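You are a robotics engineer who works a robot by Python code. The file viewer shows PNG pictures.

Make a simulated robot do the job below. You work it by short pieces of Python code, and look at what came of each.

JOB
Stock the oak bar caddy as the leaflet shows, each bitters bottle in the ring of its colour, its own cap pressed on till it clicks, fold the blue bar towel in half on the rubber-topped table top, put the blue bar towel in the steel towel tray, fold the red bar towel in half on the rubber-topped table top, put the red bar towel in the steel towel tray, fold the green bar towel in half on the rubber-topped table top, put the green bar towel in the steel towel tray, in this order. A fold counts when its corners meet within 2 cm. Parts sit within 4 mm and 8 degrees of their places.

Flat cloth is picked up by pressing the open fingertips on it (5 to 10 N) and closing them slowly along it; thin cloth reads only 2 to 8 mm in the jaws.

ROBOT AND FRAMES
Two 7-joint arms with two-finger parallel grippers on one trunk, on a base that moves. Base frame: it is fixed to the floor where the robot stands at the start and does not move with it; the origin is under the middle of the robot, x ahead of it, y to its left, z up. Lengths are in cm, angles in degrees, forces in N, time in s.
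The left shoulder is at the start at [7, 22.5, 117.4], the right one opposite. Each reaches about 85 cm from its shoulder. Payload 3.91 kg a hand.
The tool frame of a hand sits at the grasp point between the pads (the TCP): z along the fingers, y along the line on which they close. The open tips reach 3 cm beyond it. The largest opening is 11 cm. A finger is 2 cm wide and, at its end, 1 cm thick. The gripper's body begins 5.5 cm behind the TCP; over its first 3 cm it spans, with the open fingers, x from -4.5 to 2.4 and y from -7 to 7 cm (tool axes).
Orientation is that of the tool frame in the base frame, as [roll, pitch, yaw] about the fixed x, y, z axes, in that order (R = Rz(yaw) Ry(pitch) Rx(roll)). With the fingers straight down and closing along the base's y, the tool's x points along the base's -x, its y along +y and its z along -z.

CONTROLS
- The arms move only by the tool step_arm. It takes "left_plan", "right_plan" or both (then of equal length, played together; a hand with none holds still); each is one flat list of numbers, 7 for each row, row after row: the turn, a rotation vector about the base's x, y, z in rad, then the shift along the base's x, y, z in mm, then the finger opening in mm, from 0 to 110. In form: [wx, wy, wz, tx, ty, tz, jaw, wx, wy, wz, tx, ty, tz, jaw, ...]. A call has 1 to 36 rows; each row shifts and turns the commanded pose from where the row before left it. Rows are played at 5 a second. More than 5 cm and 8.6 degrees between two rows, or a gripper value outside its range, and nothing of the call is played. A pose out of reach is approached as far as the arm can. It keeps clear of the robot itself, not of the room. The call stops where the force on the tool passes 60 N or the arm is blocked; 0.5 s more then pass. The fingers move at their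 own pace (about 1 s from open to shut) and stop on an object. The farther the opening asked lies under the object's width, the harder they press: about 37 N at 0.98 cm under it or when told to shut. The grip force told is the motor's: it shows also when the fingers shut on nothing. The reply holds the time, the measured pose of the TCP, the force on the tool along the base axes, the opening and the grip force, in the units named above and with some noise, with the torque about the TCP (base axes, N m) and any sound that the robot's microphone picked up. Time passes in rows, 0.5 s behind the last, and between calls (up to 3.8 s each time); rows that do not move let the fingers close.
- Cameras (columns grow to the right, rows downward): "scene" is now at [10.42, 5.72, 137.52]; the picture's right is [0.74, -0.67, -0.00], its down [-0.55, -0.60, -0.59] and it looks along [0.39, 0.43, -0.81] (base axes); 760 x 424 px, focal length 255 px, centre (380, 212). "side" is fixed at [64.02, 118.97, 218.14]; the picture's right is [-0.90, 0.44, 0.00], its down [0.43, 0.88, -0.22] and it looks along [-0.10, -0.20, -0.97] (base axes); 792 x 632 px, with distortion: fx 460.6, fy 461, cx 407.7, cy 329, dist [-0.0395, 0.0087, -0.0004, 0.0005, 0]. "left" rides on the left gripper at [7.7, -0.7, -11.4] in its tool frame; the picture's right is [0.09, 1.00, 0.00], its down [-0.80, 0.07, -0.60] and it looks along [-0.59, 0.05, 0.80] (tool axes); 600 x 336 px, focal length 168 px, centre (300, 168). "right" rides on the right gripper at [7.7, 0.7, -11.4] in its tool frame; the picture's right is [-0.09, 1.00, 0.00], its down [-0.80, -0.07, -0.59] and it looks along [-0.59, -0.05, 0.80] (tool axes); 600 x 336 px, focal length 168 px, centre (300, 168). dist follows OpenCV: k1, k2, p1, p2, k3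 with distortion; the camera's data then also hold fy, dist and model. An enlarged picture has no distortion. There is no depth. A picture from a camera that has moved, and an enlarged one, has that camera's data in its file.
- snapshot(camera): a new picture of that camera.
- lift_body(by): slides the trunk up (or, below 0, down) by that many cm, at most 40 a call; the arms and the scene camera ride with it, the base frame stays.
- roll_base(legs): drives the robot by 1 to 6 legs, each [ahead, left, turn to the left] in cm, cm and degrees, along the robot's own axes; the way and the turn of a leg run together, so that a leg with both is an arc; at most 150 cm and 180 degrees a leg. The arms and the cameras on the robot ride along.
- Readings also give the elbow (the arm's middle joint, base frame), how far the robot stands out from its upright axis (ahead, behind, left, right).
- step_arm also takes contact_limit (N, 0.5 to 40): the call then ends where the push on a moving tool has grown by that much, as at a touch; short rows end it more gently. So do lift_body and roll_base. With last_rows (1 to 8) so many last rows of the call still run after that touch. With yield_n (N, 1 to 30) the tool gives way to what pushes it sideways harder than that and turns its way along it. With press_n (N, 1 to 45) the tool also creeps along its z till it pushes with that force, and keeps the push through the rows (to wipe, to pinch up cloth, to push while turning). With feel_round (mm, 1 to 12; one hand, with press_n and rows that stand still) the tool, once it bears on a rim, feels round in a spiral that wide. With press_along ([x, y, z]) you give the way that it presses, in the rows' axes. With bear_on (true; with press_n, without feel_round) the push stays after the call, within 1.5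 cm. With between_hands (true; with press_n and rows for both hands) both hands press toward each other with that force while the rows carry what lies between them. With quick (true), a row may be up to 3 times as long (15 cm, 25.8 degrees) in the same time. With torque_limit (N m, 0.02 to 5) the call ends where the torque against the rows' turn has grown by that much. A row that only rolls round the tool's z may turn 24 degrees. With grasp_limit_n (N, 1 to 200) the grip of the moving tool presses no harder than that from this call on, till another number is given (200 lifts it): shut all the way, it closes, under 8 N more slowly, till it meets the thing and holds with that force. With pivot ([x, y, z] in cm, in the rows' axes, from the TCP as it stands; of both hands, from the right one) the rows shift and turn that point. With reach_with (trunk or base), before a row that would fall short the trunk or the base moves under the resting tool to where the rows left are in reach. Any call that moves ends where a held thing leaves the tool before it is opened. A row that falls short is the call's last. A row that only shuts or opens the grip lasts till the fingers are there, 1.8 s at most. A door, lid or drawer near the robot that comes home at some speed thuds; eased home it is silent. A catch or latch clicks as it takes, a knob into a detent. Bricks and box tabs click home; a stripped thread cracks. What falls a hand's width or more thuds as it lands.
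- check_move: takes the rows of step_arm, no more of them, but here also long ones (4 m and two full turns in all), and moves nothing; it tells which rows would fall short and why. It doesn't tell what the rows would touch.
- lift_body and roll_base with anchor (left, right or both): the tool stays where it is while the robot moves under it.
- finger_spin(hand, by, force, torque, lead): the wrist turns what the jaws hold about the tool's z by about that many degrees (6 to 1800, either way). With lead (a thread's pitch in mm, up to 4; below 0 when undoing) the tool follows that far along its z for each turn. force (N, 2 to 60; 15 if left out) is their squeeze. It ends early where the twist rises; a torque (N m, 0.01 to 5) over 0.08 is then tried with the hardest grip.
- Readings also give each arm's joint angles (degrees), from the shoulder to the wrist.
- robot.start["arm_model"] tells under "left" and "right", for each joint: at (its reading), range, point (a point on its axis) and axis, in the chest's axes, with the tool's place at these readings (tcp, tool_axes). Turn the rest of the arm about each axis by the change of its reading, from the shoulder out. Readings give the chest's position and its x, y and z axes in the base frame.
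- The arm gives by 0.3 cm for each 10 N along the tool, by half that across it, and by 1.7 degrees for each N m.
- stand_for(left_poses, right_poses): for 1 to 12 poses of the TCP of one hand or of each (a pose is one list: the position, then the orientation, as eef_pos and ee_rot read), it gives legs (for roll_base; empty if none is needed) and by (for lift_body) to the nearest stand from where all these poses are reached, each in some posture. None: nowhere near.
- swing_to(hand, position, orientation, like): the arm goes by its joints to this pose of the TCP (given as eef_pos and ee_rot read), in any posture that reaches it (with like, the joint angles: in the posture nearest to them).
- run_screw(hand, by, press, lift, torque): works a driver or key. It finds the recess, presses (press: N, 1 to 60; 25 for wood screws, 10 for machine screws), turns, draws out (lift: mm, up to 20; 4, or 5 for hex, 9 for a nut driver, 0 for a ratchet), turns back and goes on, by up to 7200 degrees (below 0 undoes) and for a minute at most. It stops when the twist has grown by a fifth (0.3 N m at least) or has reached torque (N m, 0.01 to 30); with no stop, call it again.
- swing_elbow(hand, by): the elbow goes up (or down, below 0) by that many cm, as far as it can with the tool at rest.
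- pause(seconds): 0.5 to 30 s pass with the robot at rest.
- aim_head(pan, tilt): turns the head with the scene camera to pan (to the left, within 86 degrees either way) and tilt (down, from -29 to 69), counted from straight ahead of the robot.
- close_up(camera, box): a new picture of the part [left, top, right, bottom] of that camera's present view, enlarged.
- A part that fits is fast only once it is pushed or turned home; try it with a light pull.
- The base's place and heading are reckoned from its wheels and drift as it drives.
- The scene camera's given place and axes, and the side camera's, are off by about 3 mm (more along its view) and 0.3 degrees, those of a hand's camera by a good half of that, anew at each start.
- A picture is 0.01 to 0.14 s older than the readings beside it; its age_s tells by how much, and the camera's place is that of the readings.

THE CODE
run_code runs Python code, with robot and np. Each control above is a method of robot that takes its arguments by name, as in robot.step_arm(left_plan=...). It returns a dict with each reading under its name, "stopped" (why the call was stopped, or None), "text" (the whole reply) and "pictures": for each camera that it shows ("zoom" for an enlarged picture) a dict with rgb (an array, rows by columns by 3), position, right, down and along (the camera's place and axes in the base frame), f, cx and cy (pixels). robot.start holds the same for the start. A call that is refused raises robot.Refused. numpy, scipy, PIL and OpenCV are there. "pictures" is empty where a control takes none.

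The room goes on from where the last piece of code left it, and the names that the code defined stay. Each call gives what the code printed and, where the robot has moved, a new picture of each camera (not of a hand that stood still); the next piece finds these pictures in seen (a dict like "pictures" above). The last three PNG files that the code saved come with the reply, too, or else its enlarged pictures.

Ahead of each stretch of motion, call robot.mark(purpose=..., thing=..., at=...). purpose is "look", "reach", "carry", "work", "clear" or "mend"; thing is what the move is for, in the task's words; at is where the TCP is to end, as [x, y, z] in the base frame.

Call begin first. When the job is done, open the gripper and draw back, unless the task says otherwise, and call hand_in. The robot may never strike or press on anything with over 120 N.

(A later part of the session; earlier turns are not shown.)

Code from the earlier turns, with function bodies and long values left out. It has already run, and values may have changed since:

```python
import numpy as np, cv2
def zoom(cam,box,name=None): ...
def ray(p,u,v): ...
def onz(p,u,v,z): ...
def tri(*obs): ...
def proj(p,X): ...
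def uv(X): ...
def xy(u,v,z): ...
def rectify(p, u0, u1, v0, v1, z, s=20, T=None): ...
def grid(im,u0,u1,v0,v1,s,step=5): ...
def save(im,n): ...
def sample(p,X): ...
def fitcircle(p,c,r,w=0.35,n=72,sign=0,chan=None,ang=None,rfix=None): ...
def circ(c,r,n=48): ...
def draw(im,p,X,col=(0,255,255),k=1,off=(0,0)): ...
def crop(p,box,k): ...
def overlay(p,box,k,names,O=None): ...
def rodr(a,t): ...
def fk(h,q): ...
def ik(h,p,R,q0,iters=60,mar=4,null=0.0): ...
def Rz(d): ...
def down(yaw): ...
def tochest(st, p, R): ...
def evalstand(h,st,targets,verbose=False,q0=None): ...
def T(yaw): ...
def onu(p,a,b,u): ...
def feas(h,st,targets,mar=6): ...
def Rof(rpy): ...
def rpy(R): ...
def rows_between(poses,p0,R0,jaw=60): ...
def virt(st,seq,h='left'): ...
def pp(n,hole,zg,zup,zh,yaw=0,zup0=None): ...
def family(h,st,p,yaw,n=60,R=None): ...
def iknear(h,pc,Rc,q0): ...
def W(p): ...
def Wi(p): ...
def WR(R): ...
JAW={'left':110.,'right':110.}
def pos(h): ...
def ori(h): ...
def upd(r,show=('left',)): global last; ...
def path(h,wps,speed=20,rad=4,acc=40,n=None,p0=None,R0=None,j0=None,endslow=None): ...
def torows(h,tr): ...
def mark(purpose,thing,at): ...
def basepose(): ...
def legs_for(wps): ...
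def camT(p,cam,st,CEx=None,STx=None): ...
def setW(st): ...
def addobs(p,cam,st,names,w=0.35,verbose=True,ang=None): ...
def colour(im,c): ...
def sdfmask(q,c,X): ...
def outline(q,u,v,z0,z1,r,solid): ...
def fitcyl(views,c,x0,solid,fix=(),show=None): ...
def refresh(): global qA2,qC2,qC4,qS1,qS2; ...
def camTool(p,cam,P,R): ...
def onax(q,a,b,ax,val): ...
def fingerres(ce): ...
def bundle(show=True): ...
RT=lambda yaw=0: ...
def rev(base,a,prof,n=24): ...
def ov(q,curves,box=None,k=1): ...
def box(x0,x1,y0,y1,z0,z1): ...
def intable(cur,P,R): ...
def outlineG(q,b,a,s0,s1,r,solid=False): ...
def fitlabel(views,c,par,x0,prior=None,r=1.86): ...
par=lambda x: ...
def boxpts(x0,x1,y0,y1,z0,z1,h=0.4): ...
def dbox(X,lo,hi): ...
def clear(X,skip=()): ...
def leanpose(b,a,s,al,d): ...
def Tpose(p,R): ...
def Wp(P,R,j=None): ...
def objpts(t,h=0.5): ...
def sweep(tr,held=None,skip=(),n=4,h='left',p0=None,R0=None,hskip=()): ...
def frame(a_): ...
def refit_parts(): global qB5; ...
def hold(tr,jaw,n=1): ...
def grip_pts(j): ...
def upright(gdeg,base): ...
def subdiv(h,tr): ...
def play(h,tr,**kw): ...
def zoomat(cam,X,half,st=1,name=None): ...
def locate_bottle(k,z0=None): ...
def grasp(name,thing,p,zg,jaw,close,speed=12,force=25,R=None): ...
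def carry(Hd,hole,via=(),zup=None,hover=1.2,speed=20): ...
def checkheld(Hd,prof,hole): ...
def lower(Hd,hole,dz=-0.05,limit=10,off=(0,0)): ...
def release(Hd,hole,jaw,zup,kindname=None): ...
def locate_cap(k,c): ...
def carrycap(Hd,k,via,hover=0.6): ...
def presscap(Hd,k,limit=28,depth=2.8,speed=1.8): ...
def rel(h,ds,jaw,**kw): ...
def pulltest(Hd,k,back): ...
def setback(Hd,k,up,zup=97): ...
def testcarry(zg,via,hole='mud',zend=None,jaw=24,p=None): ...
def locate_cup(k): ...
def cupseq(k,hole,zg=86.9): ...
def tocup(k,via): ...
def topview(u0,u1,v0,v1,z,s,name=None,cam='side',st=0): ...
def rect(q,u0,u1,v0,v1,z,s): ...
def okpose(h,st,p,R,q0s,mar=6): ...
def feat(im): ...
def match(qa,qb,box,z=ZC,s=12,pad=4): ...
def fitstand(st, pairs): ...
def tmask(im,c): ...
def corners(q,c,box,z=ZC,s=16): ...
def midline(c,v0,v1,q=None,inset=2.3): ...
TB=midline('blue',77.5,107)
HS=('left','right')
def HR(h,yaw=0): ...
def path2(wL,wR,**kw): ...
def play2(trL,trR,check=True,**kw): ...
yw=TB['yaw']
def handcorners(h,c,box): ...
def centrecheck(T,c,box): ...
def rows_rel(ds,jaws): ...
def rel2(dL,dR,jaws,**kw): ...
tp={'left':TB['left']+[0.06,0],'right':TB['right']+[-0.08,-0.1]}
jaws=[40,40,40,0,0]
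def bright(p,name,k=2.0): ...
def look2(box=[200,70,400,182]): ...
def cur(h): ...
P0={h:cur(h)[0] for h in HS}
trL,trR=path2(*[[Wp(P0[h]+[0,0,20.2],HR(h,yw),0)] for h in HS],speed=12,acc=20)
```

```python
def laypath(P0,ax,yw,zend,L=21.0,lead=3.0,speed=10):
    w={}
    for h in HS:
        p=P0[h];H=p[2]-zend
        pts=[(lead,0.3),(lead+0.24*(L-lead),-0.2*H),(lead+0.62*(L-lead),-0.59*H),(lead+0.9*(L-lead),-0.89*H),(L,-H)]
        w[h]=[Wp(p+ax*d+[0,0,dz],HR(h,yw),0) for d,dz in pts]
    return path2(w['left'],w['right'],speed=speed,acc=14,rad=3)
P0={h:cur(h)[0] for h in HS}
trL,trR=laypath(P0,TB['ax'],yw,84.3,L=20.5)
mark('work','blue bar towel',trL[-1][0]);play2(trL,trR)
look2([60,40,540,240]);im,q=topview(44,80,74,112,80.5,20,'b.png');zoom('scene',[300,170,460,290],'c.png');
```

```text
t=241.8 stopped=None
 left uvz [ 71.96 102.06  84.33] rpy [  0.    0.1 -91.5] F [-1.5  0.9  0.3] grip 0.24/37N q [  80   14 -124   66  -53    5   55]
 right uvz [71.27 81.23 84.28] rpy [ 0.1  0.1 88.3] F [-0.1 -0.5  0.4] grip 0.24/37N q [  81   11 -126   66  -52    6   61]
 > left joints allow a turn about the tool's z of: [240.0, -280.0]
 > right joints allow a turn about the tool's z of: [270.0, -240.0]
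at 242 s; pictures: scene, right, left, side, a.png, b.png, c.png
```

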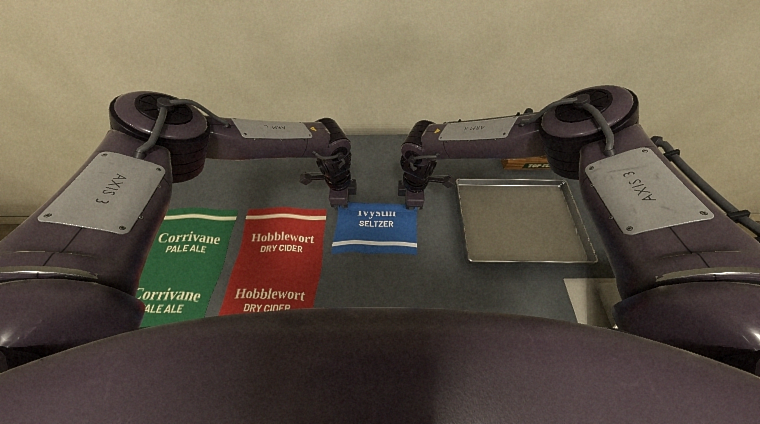

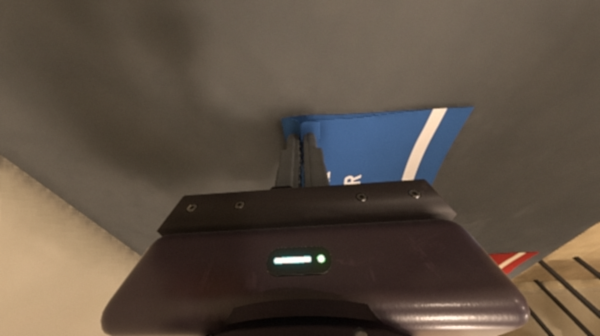

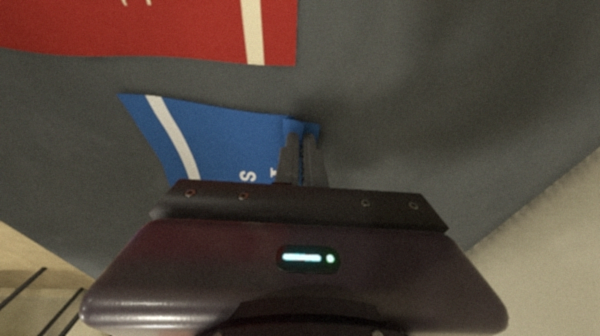

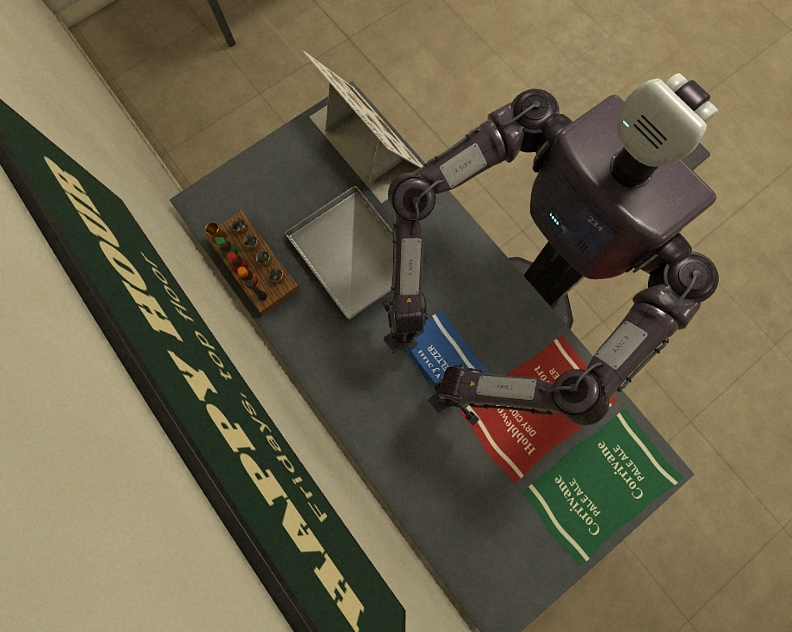

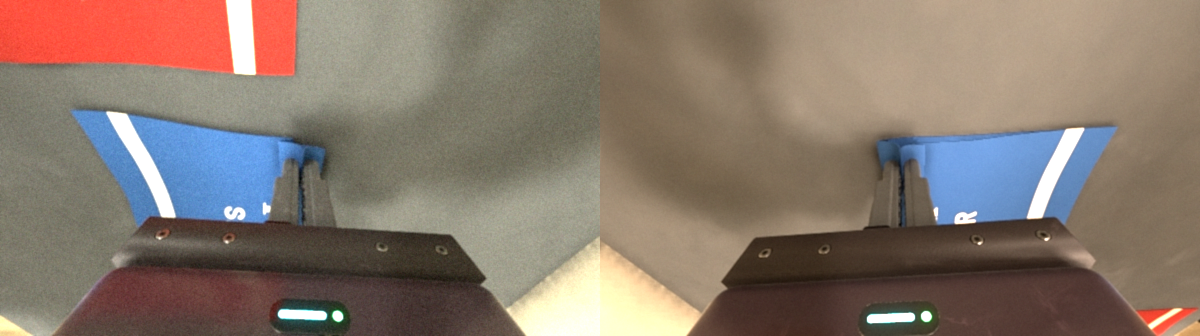

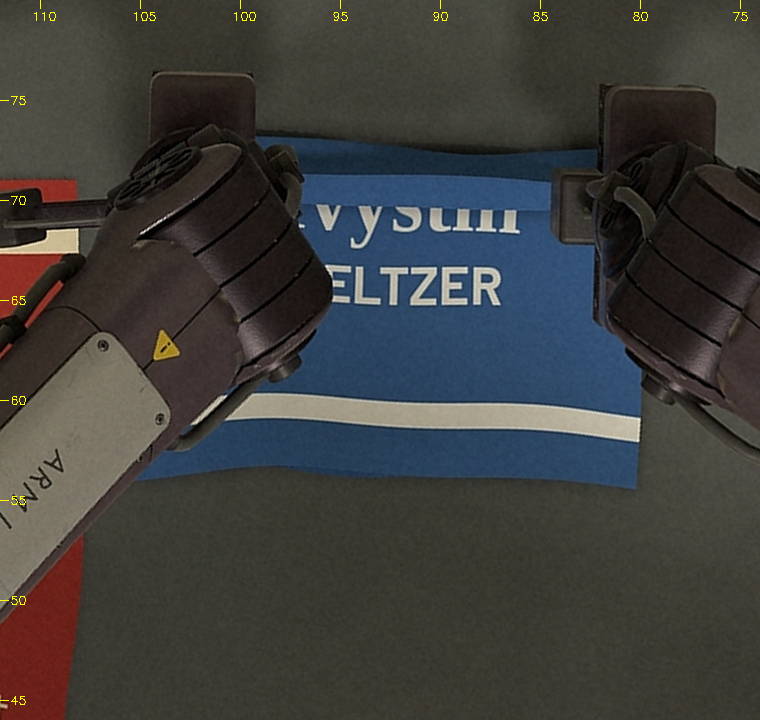

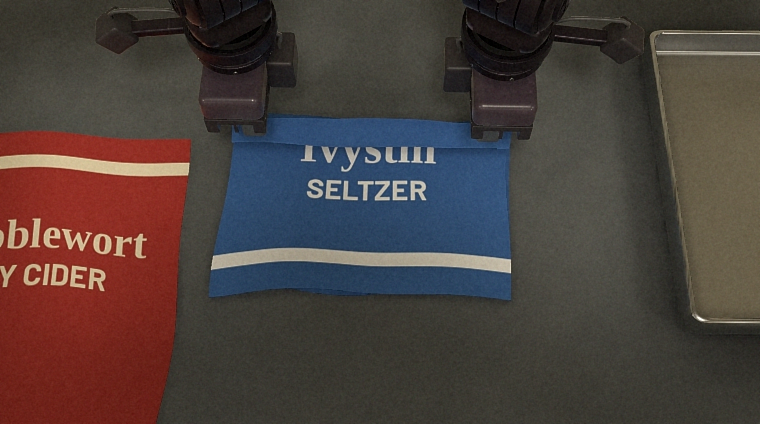

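```python
a=zoom('left',[255,105,345,155]);b=zoom('right',[255,105,345,155])
save(np.clip(np.vstack([cv2.resize(x['rgb'],None,fx=1.6,fy=1.6) for x in (a,b)])*2.3,0,255).astype(np.uint8),'a.png')
```

```text
at 242 s; pictures: a.png
```

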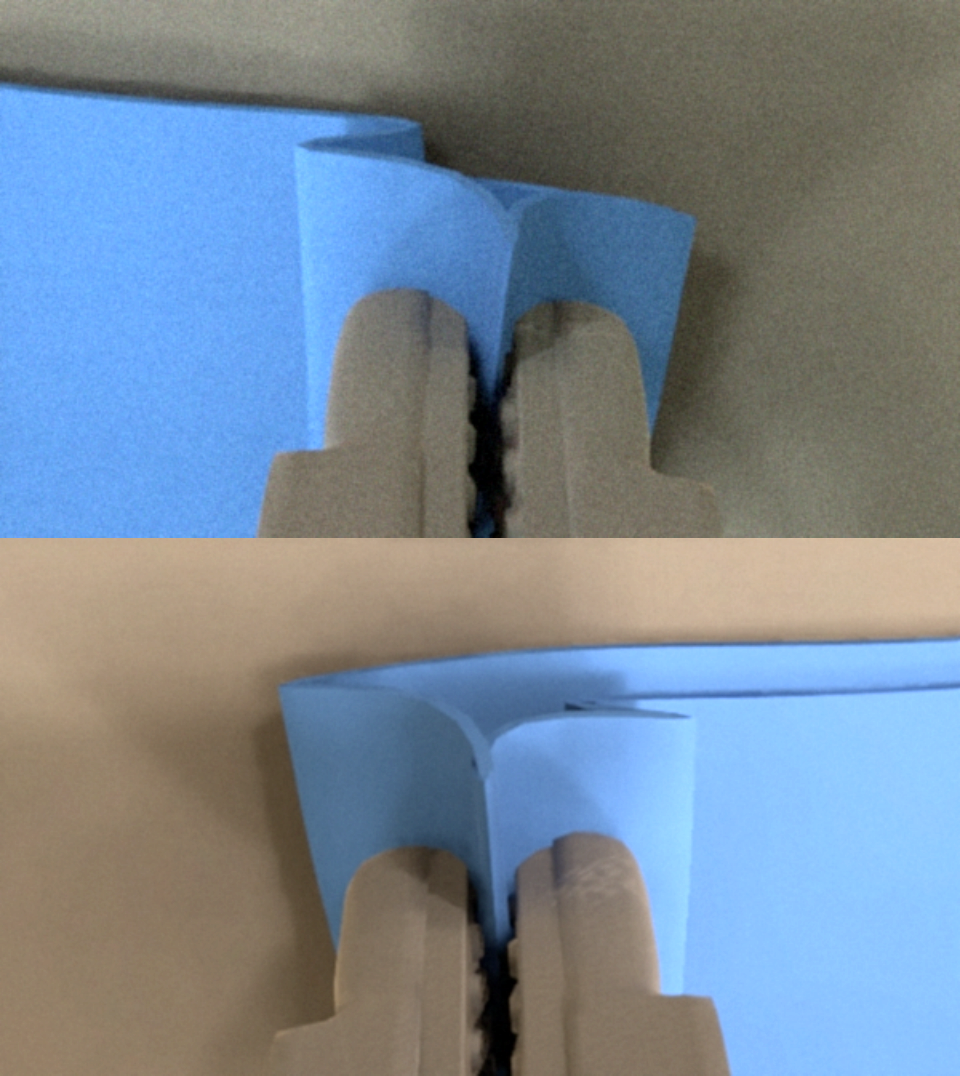

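```python
P0={h:cur(h)[0] for h in HS}
tr={h:[Wp(P0[h],HR(h,yw),30)]+path(h,[Wp(P0[h]+[0.5,0,5],HR(h,yw),40)],speed=10,acc=25,j0=30) for h in HS}
mark('clear','blue bar towel',tr['left'][-1][0]);play2(tr['left'],tr['right'])
def lookprof(box=[120,60,480,200],k=2.2):
    a=zoom('left',box);b=zoom('right',box)
    save(np.clip(np.vstack([cv2.resize(x['rgb'],None,fx=1.6,fy=1.6) for x in (a,b)])*k,0,255).astype(np.uint8),'a.png');return a,b
lookprof([150,60,450,170]);im,q=topview(48,82,74,112,80.5,20,'b.png');zoom('scene',[310,170,450,270],'c.png');
```

```text
t=243.6 stopped=None
 left uvz [ 72.42 102.09  89.41] rpy [ -0.1  -0.2 -91.5] F [-3.2  1.2 -1.2] grip 3.94/0N q [  86   17 -121   72  -58    6   56]
 right uvz [71.79 81.23 89.37] rpy [ 0.2  0.  88.4] F [ 0.2 -1.3 -0.7] grip 3.98/0N q [  87   14 -123   72  -57    7   62]
 > left joints allow a turn about the tool's z of: [240.0, -130.0]
 > right joints allow a turn about the tool's z of: [130.0, -250.0]
at 244 s; pictures: scene, right, left, side, a.png, b.png, c.png
```

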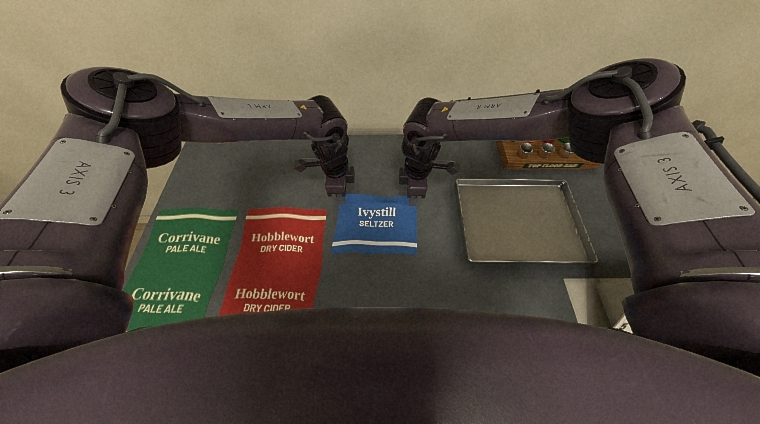

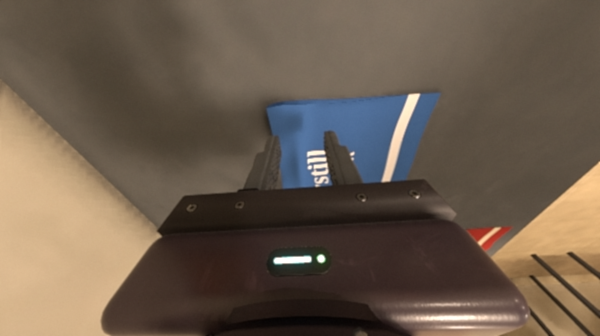

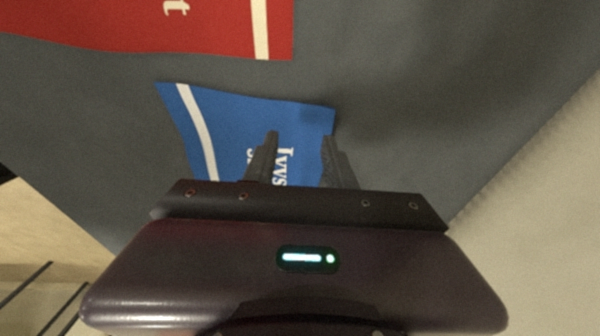

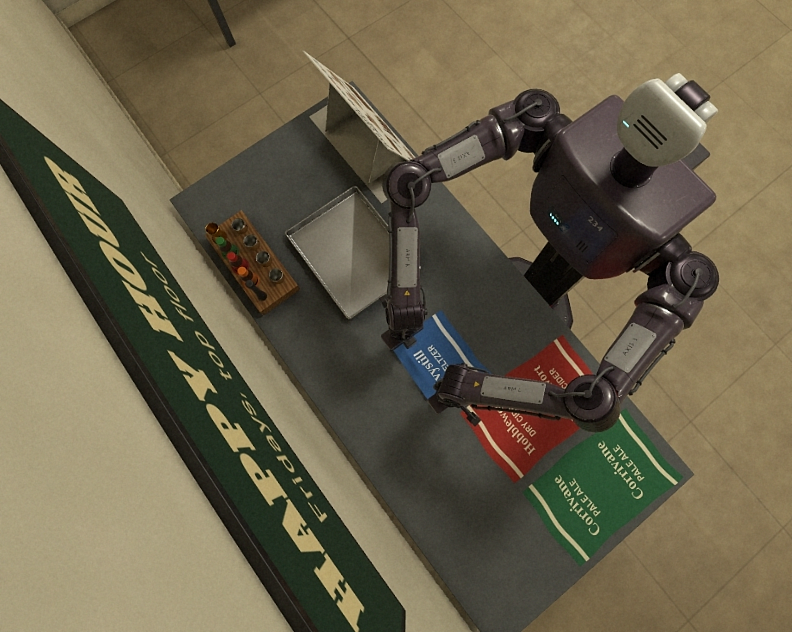

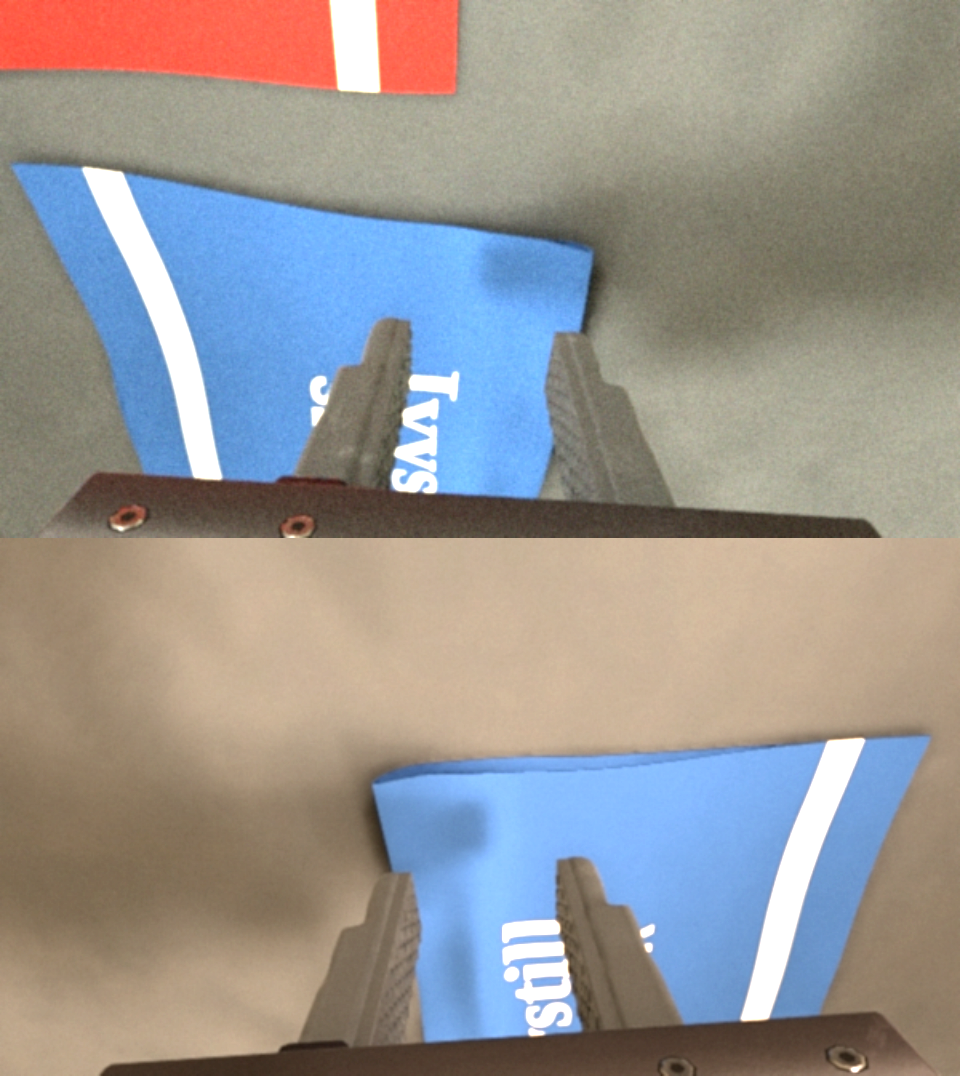

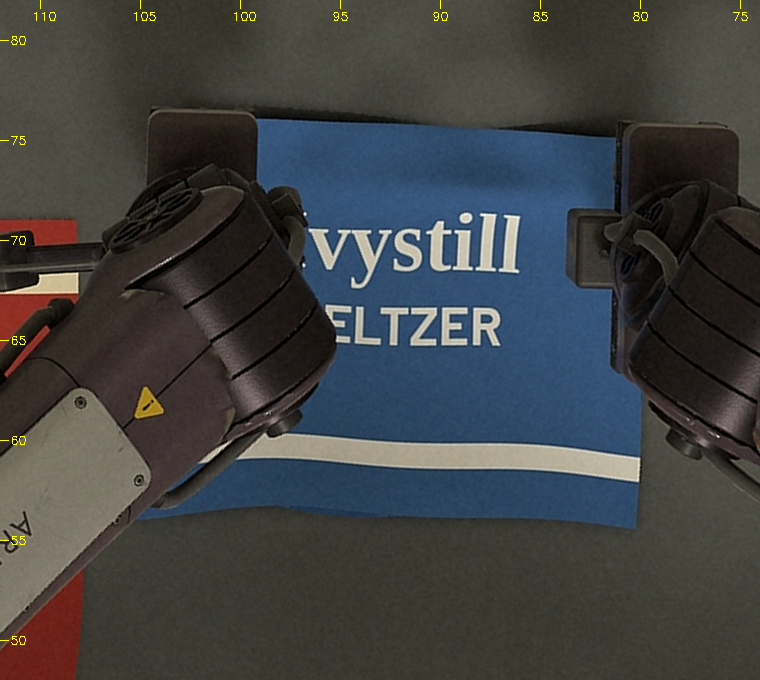

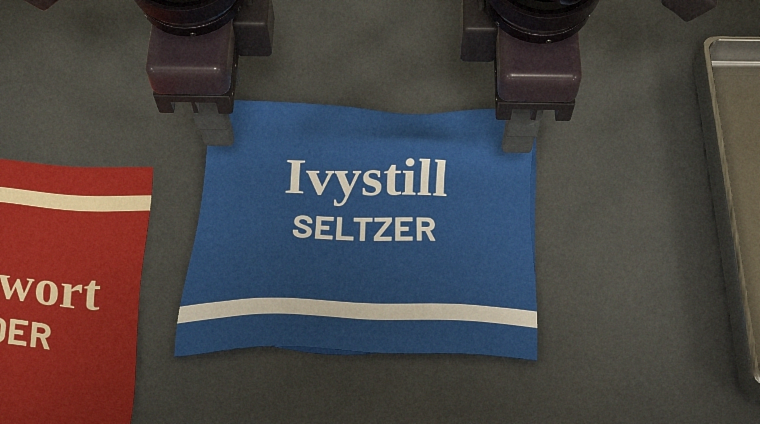

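```python
a=zoom('left',[145,72,225,117]);b=zoom('right',[380,80,460,125]);c=zoom('scene',[325,228,375,260]);d=zoom('scene',[380,228,430,260])
top=np.hstack([a['rgb'],b['rgb']]);bot=cv2.resize(np.hstack([c['rgb'],d['rgb']]),(1200,335))
save(np.clip(np.vstack([top,bot])*2.2,0,255).astype(np.uint8),'a.png')
qa=camT(zoom('left',[150,60,450,170]),'left',2);qb=camT(zoom('right',[150,60,450,170]),'right',2);qc=camT(zoom('scene',[310,170,450,270]),'scene',2)
print('fold corners',onz(qa,592/1.6,252/1.6,81),onz(qb,374/1.6,(785-538)/1.6,81),onz(qa,14/1.6,165/1.6,80.6),onz(qb,930/1.6,(737-538)/1.6,80.6))
print('fold mid',tri((qc,370,107),(q,*proj(q,[75.8,92,80.5]))))
```

```text
fold corners [ 76.39 103.64  81.  ] [75.35 79.05 81.  ] [ 56.45 105.24  80.6 ] [55.51 79.79 80.6 ]
fold mid (array([75.86, 91.76, 80.8 ]), [0.27, 0.27])
at 244 s; pictures: a.png
```

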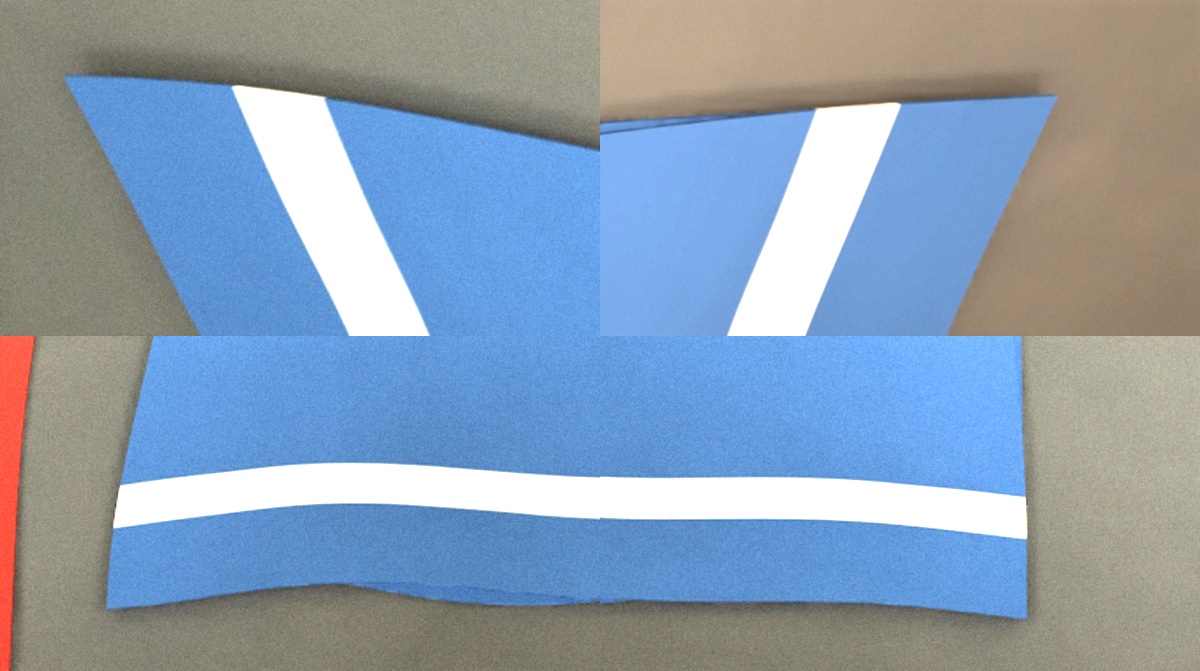

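```python
def sweep_pinch(AP,ax,yw,thing,d=4.2,w=55,ztouch=84.2):
    tp={h:AP[h]+ax[:2]*(-d+w/20) for h in HS}
    trL,trR=path2(*[[Wp(np.r_[tp[h],ztouch+2.2],HR(h,yw),w),Wp(np.r_[tp[h],ztouch],HR(h,yw),w)] for h in HS],speed=10,acc=20,rad=2)
    mark('reach',thing,W(np.r_[tp['left'],83.5]));play2(trL,trR)
    jaws=[w]*3+list(np.arange(w-5,9,-5))+[0,0,0];ds=[];j0=w
    for j in jaws:
        ds.append(-ax*(j0-max(j,4))/20 if j0>4 else np.zeros(3));j0=max(j,4)
    mark('work',thing,W(np.r_[AP['left']-ax[:2]*d,83.5]))
    return rel2(ds,ds,jaws,press_n=6,grasp_limit_n=200)
AP={'left':np.array([76.2,101.7]),'right':np.array([75.3,81.4])};yw2=-2.3;ax2=Rz(yw2)@np.array([1.,0,0])
r=sweep_pinch(AP,ax2,yw2,'blue bar towel')
lookprof([225,95,375,160]);im,q=topview(48,82,74,112,80.5,20,'b.png');zoom('scene',[310,170,450,270],'c.png');
```

```text
t=245.7 stopped=None
 left uvz [ 74.8  101.81  84.18] rpy [ -0.1  -0.2 -92. ] F [-0.8  0.7 -1.3] grip 5.52/0N q [  79   10 -123   55  -54    9   50]
 right uvz [73.77 81.39 84.19] rpy [-0.3  0.1 87.9] F [ 0.1 -1.2 -0.9] grip 5.50/0N q [  80    8 -125   57  -53    9   58]
 > left joints allow a turn about the tool's z of: [240.0, -280.0]
 > right joints allow a turn about the tool's z of: [260.0, -240.0]
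t=248.9 stopped=None
 left uvz [ 72.57 101.54  83.27] rpy [  0.6  -0.4 -92.5] F [ 3.3 -3.9  6.6] grip 0.33/8N q [  78   13 -122   62  -53    5   52]
 right uvz [71.6  81.58 83.29] rpy [-0.5 -0.4 87.8] F [4.5 1.4 6.6] grip 0.40/8N q [  79   10 -124   63  -52    5   60]
 > left joints allow a turn about the tool's z of: [240.0, -280.0]
 > right joints allow a turn about the tool's z of: [270.0, -240.0]
at 249 s; pictures: scene, right, left, side, a.png, b.png, c.png
```

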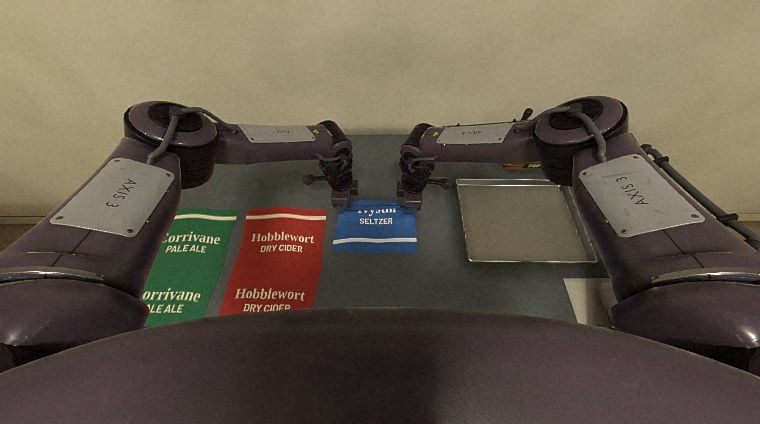

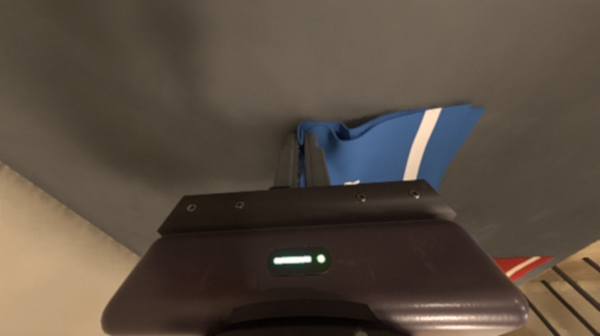

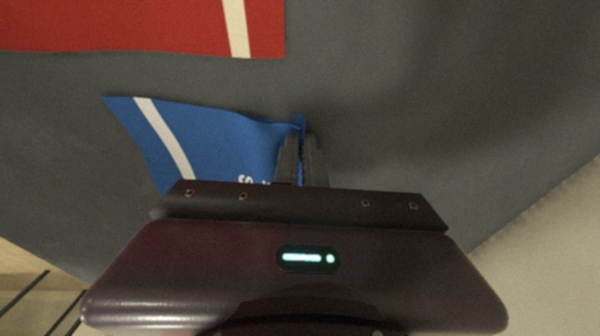

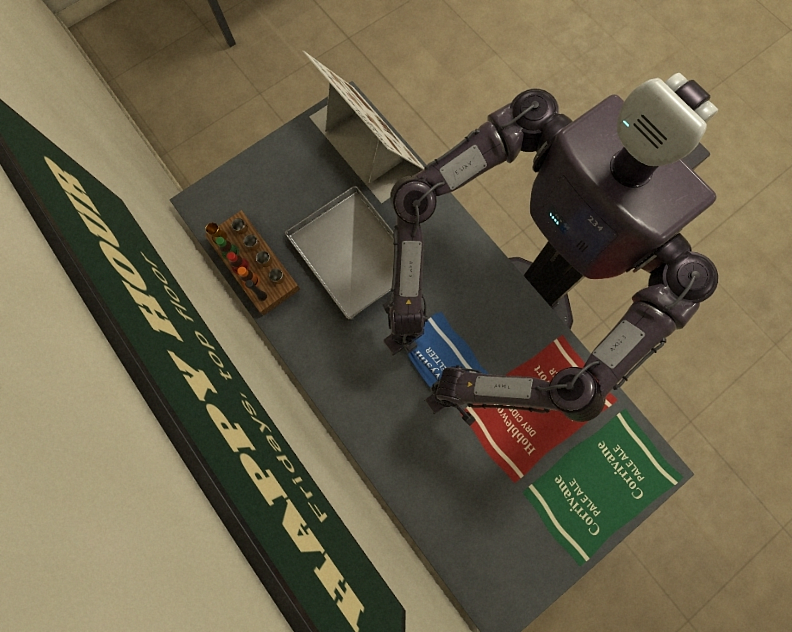

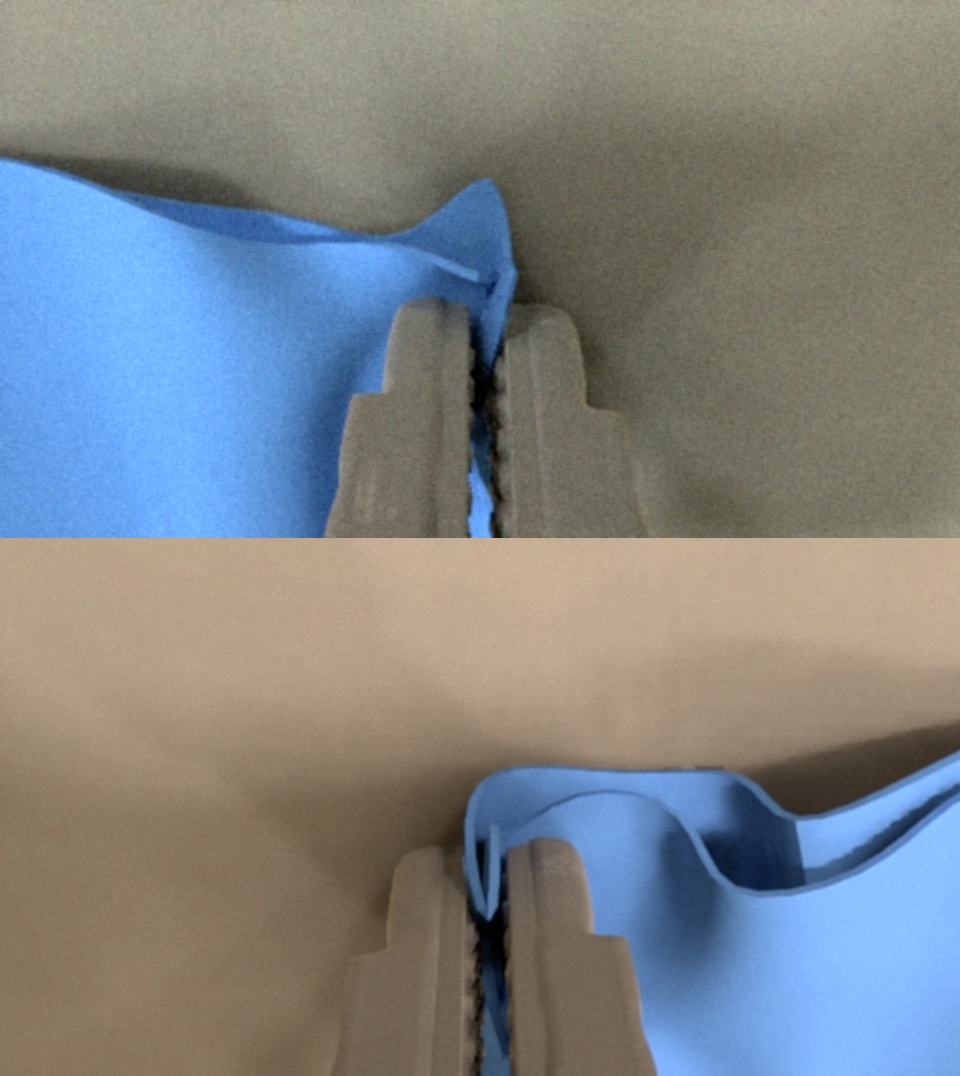

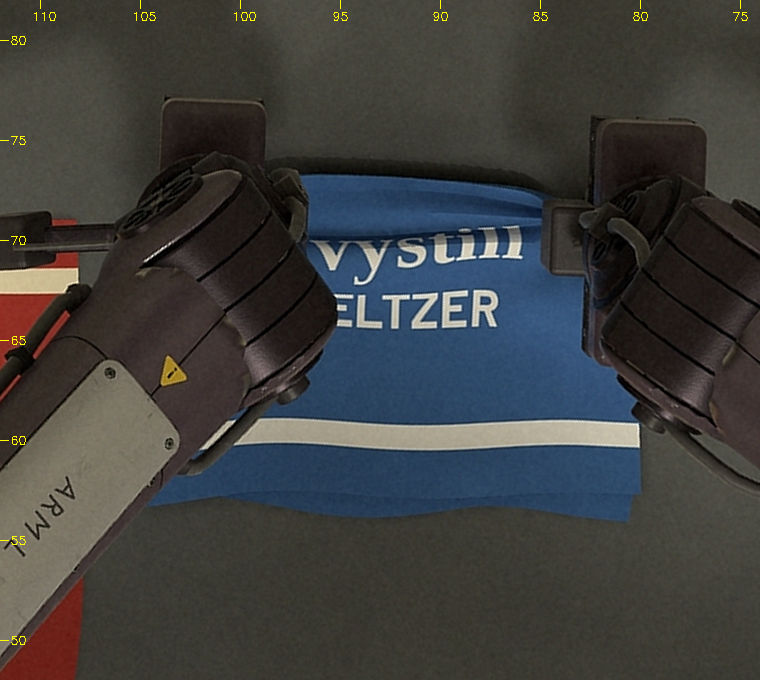

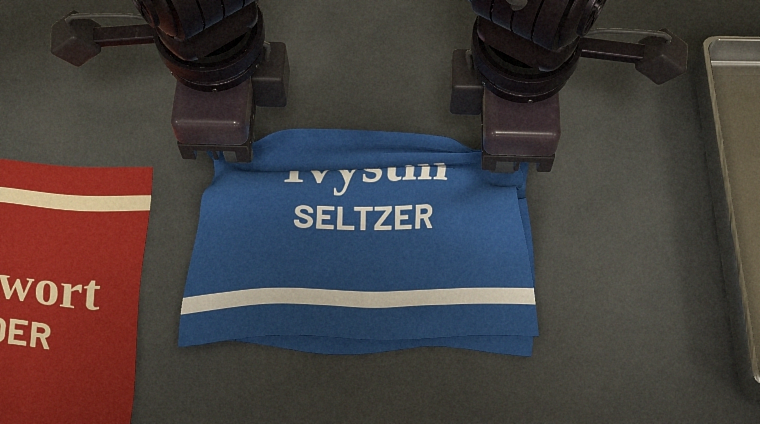

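```python
r=robot.snapshot(camera='scene');print({k:r.get(k) for k in ('left_grasp_force','right_grasp_force','left_grip_width','right_grip_width')})
P0={h:cur(h)[0] for h in HS}
hang={'left':np.array([55.3,101.6,106.5]),'right':np.array([55.3,81.4,106.5])}
w={h:[Wp(P0[h]+[0,0,1.5],HR(h,yw2),0),Wp(P0[h]+[-4,0,9],HR(h,yw2),0),Wp(hang[h]+[3,0,-5],HR(h,0),0),Wp(hang[h],HR(h,0),0)] for h in HS}
trL,trR=path2(w['left'],w['right'],speed=12,acc=15,rad=4)
still={h:[Wp(P0[h],HR(h,yw2),0)]*2 for h in HS}
mark('carry','blue bar towel',W(hang['left']));play2(still['left']+trL,still['right']+trR)
lookprof([225,65,375,160]);zoom('side',[390,270,550,400],'b.png');zoom('scene',[300,185,460,295],'c.png');
```

```text
{'left_grasp_force': None, 'right_grasp_force': None, 'left_grip_width': None, 'right_grip_width': None}
t=253.1 stopped=None
 left uvz [ 55.04 101.84 106.27] rpy [ -0.4  -0.1 -89.8] F [ 0.8 -1.8 -2.4] grip 0.33/8N q [ 110   35 -113  126  -71    7   90]
 right uvz [ 54.94  81.39 106.19] rpy [ 0.2  0.4 90. ] F [-0.9  2.4 -0.5] grip 0.37/8N q [ 112   30 -115  125  -69    8   92]
 > left joints allow a turn about the tool's z of: [270.0, -80.0]
 > right joints allow a turn about the tool's z of: [80.0, -270.0]
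at 254 s; pictures: scene, right, left, side, a.png, b.png, c.png
```

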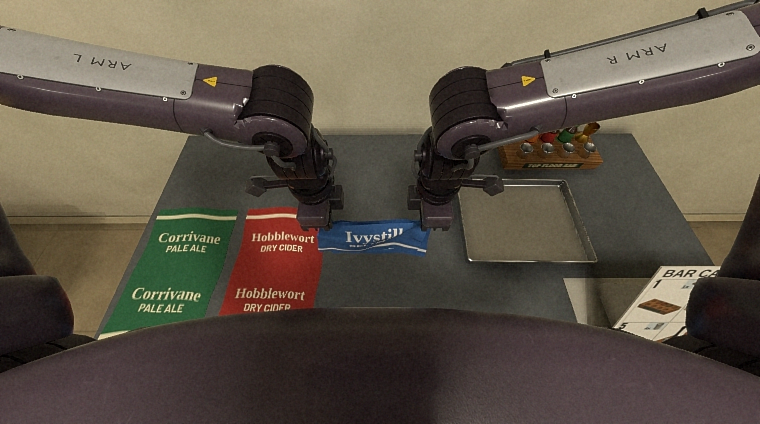

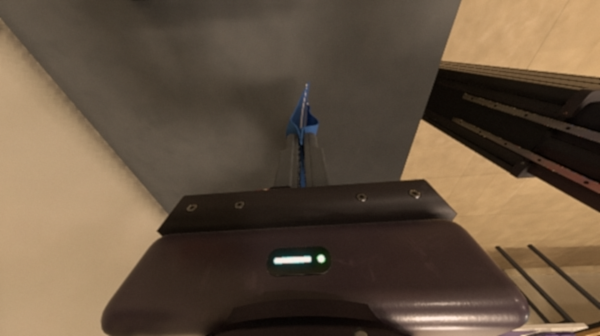

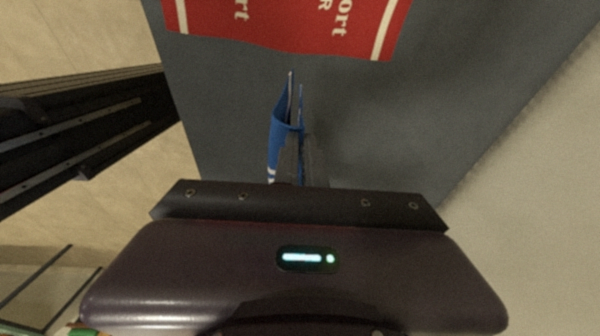

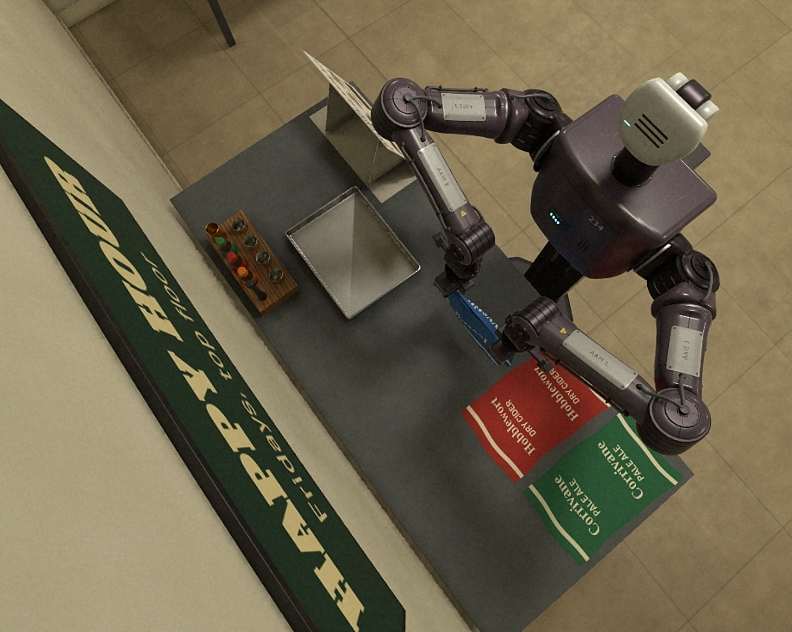

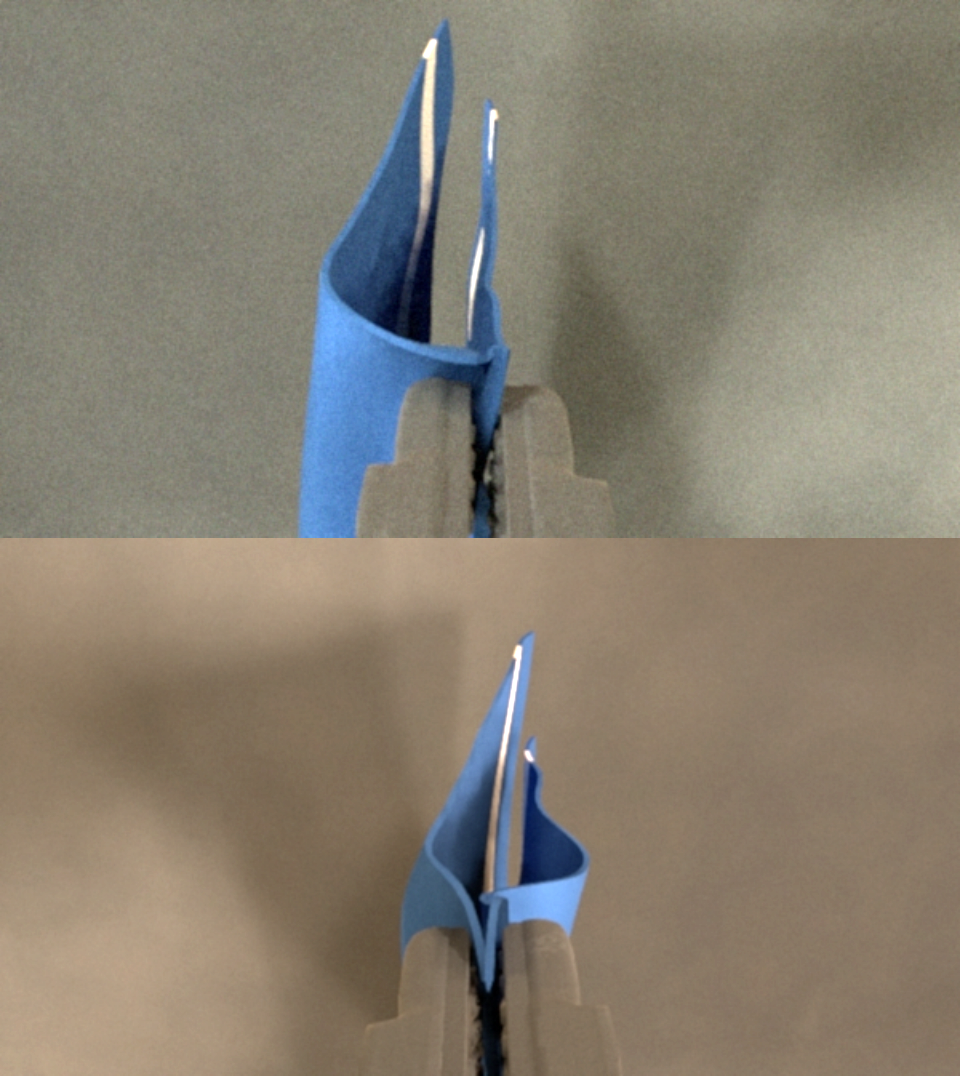

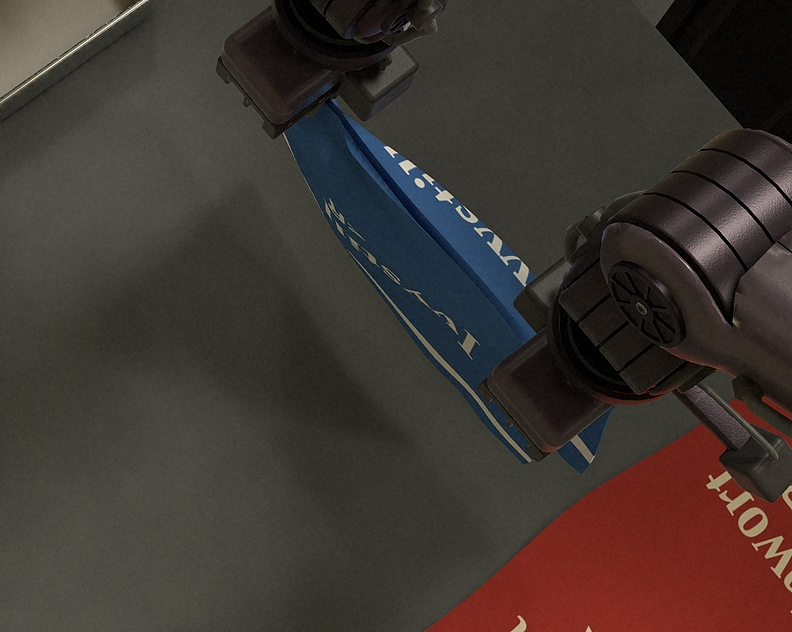

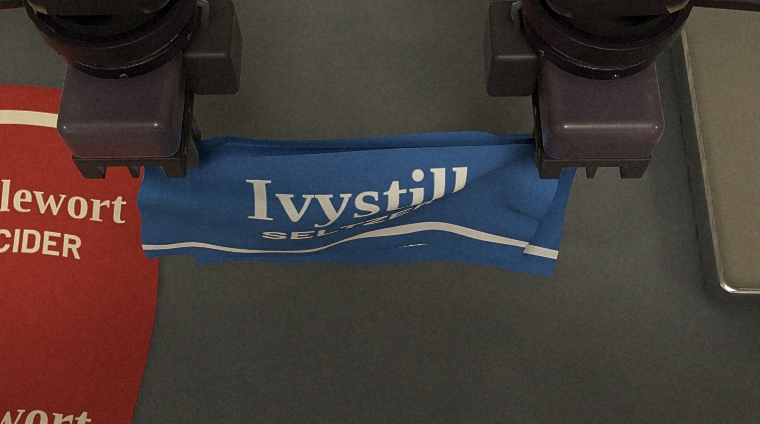

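```python
qa=camT(zoom('left',[225,65,375,160]),'left',2);qb=camT(zoom('right',[225,65,375,160]),'right',2);qs=camT(zoom('side',[390,270,550,400]),'side',0);qc=camT(zoom('scene',[300,185,460,295]),'scene',2)
for n,o in {'L near':[(qa,443/1.6,21/1.6),(qs,586,472),(qc,143,258)],'L far':[(qa,488/1.6,101/1.6),(qs,527,464),(qc,196,263)],'R far':[(qb,530/1.6,94/1.6),(qc,553,276)],'R near':[(qb,532/1.6,201/1.6),(qc,521,261)]}.items():
    print(n,*tri(*o))
z=zoom('scene',[315,212,435,262]);save(np.clip(cv2.resize(z['rgb'],None,fx=1.8,fy=1.8)*2.0,0,255).astype(np.uint8),'a.png')
z=zoom('side',[440,285,530,375]);save(np.clip(z['rgb']*2.5,0,255).astype(np.uint8),'b.png')
```

```text
L near [ 53.33 106.5   90.28] [0.29, 0.19, 0.13]
L far [ 54.61 104.    85.54] [0.35, 0.28, 0.19]
R far [53.1  78.75 86.21] [0.03, 0.03]
R near [53.33 81.23 88.64] [0.08, 0.08]
at 254 s; pictures: a.png, b.png
```

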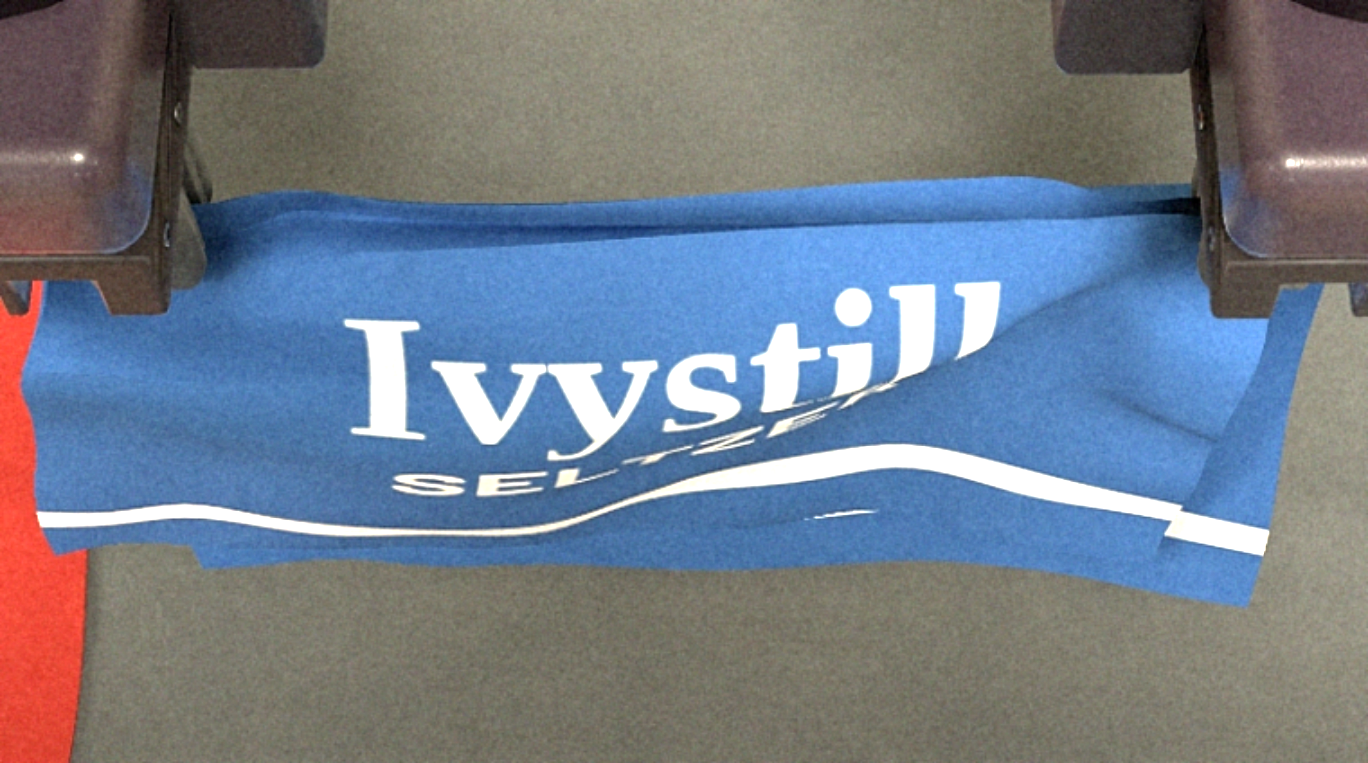

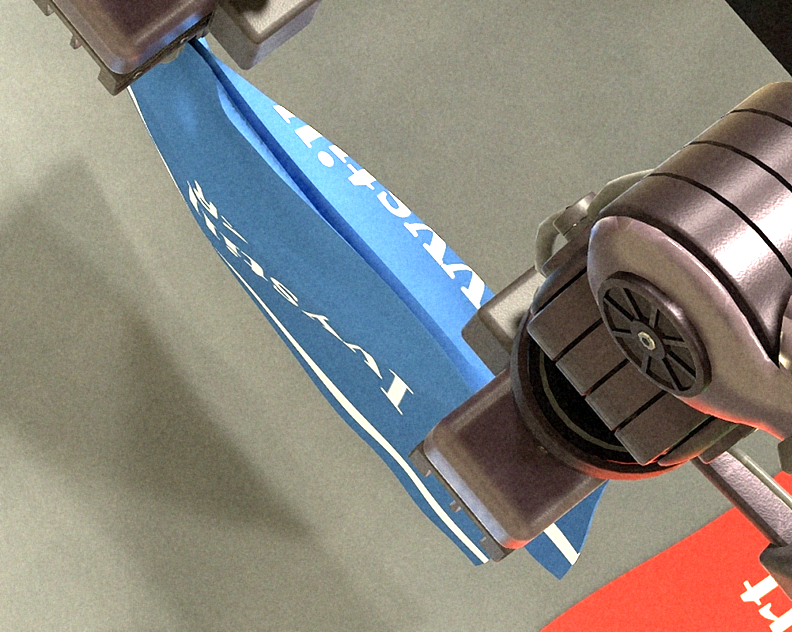

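```python
P0={h:cur(h)[0] for h in HS}
pts=[(-3.5,-2.2),(-1.5,-4.2),(2.5,-8),(9,-14.6),(14,-19.8),(16,-21.6)]
w={h:[Wp(P0[h]+[d,0,dz],HR(h,0),0) for d,dz in pts] for h in HS}
trL,trR=path2(w['left'],w['right'],speed=10,acc=14,rad=2.5)
mark('mend','blue bar towel',trL[-1][0]);play2(trL,trR)
lookprof([150,70,450,170]);im,q=topview(46,80,74,112,80.5,20,'b.png');zoom('scene',[310,175,450,275],'c.png');
```

```text
t=258.7 stopped=None
 left uvz [ 70.95 101.82  84.59] rpy [ -0.1   0.2 -89.9] F [ 0.5 -2.4 -0.8] grip 0.33/8N q [  83   14 -127   69  -51    6   61]
 right uvz [70.91 81.43 84.6 ] rpy [ 0.3 -0.1 90. ] F [-0.2  3.2  0.2] grip 0.37/8N q [  82   11 -126   67  -52    6   60]
 > left joints allow a turn about the tool's z of: [240.0, -290.0]
 > right joints allow a turn about the tool's z of: [280.0, -240.0]
at 259 s; pictures: scene, right, left, side, a.png, b.png, c.png
```

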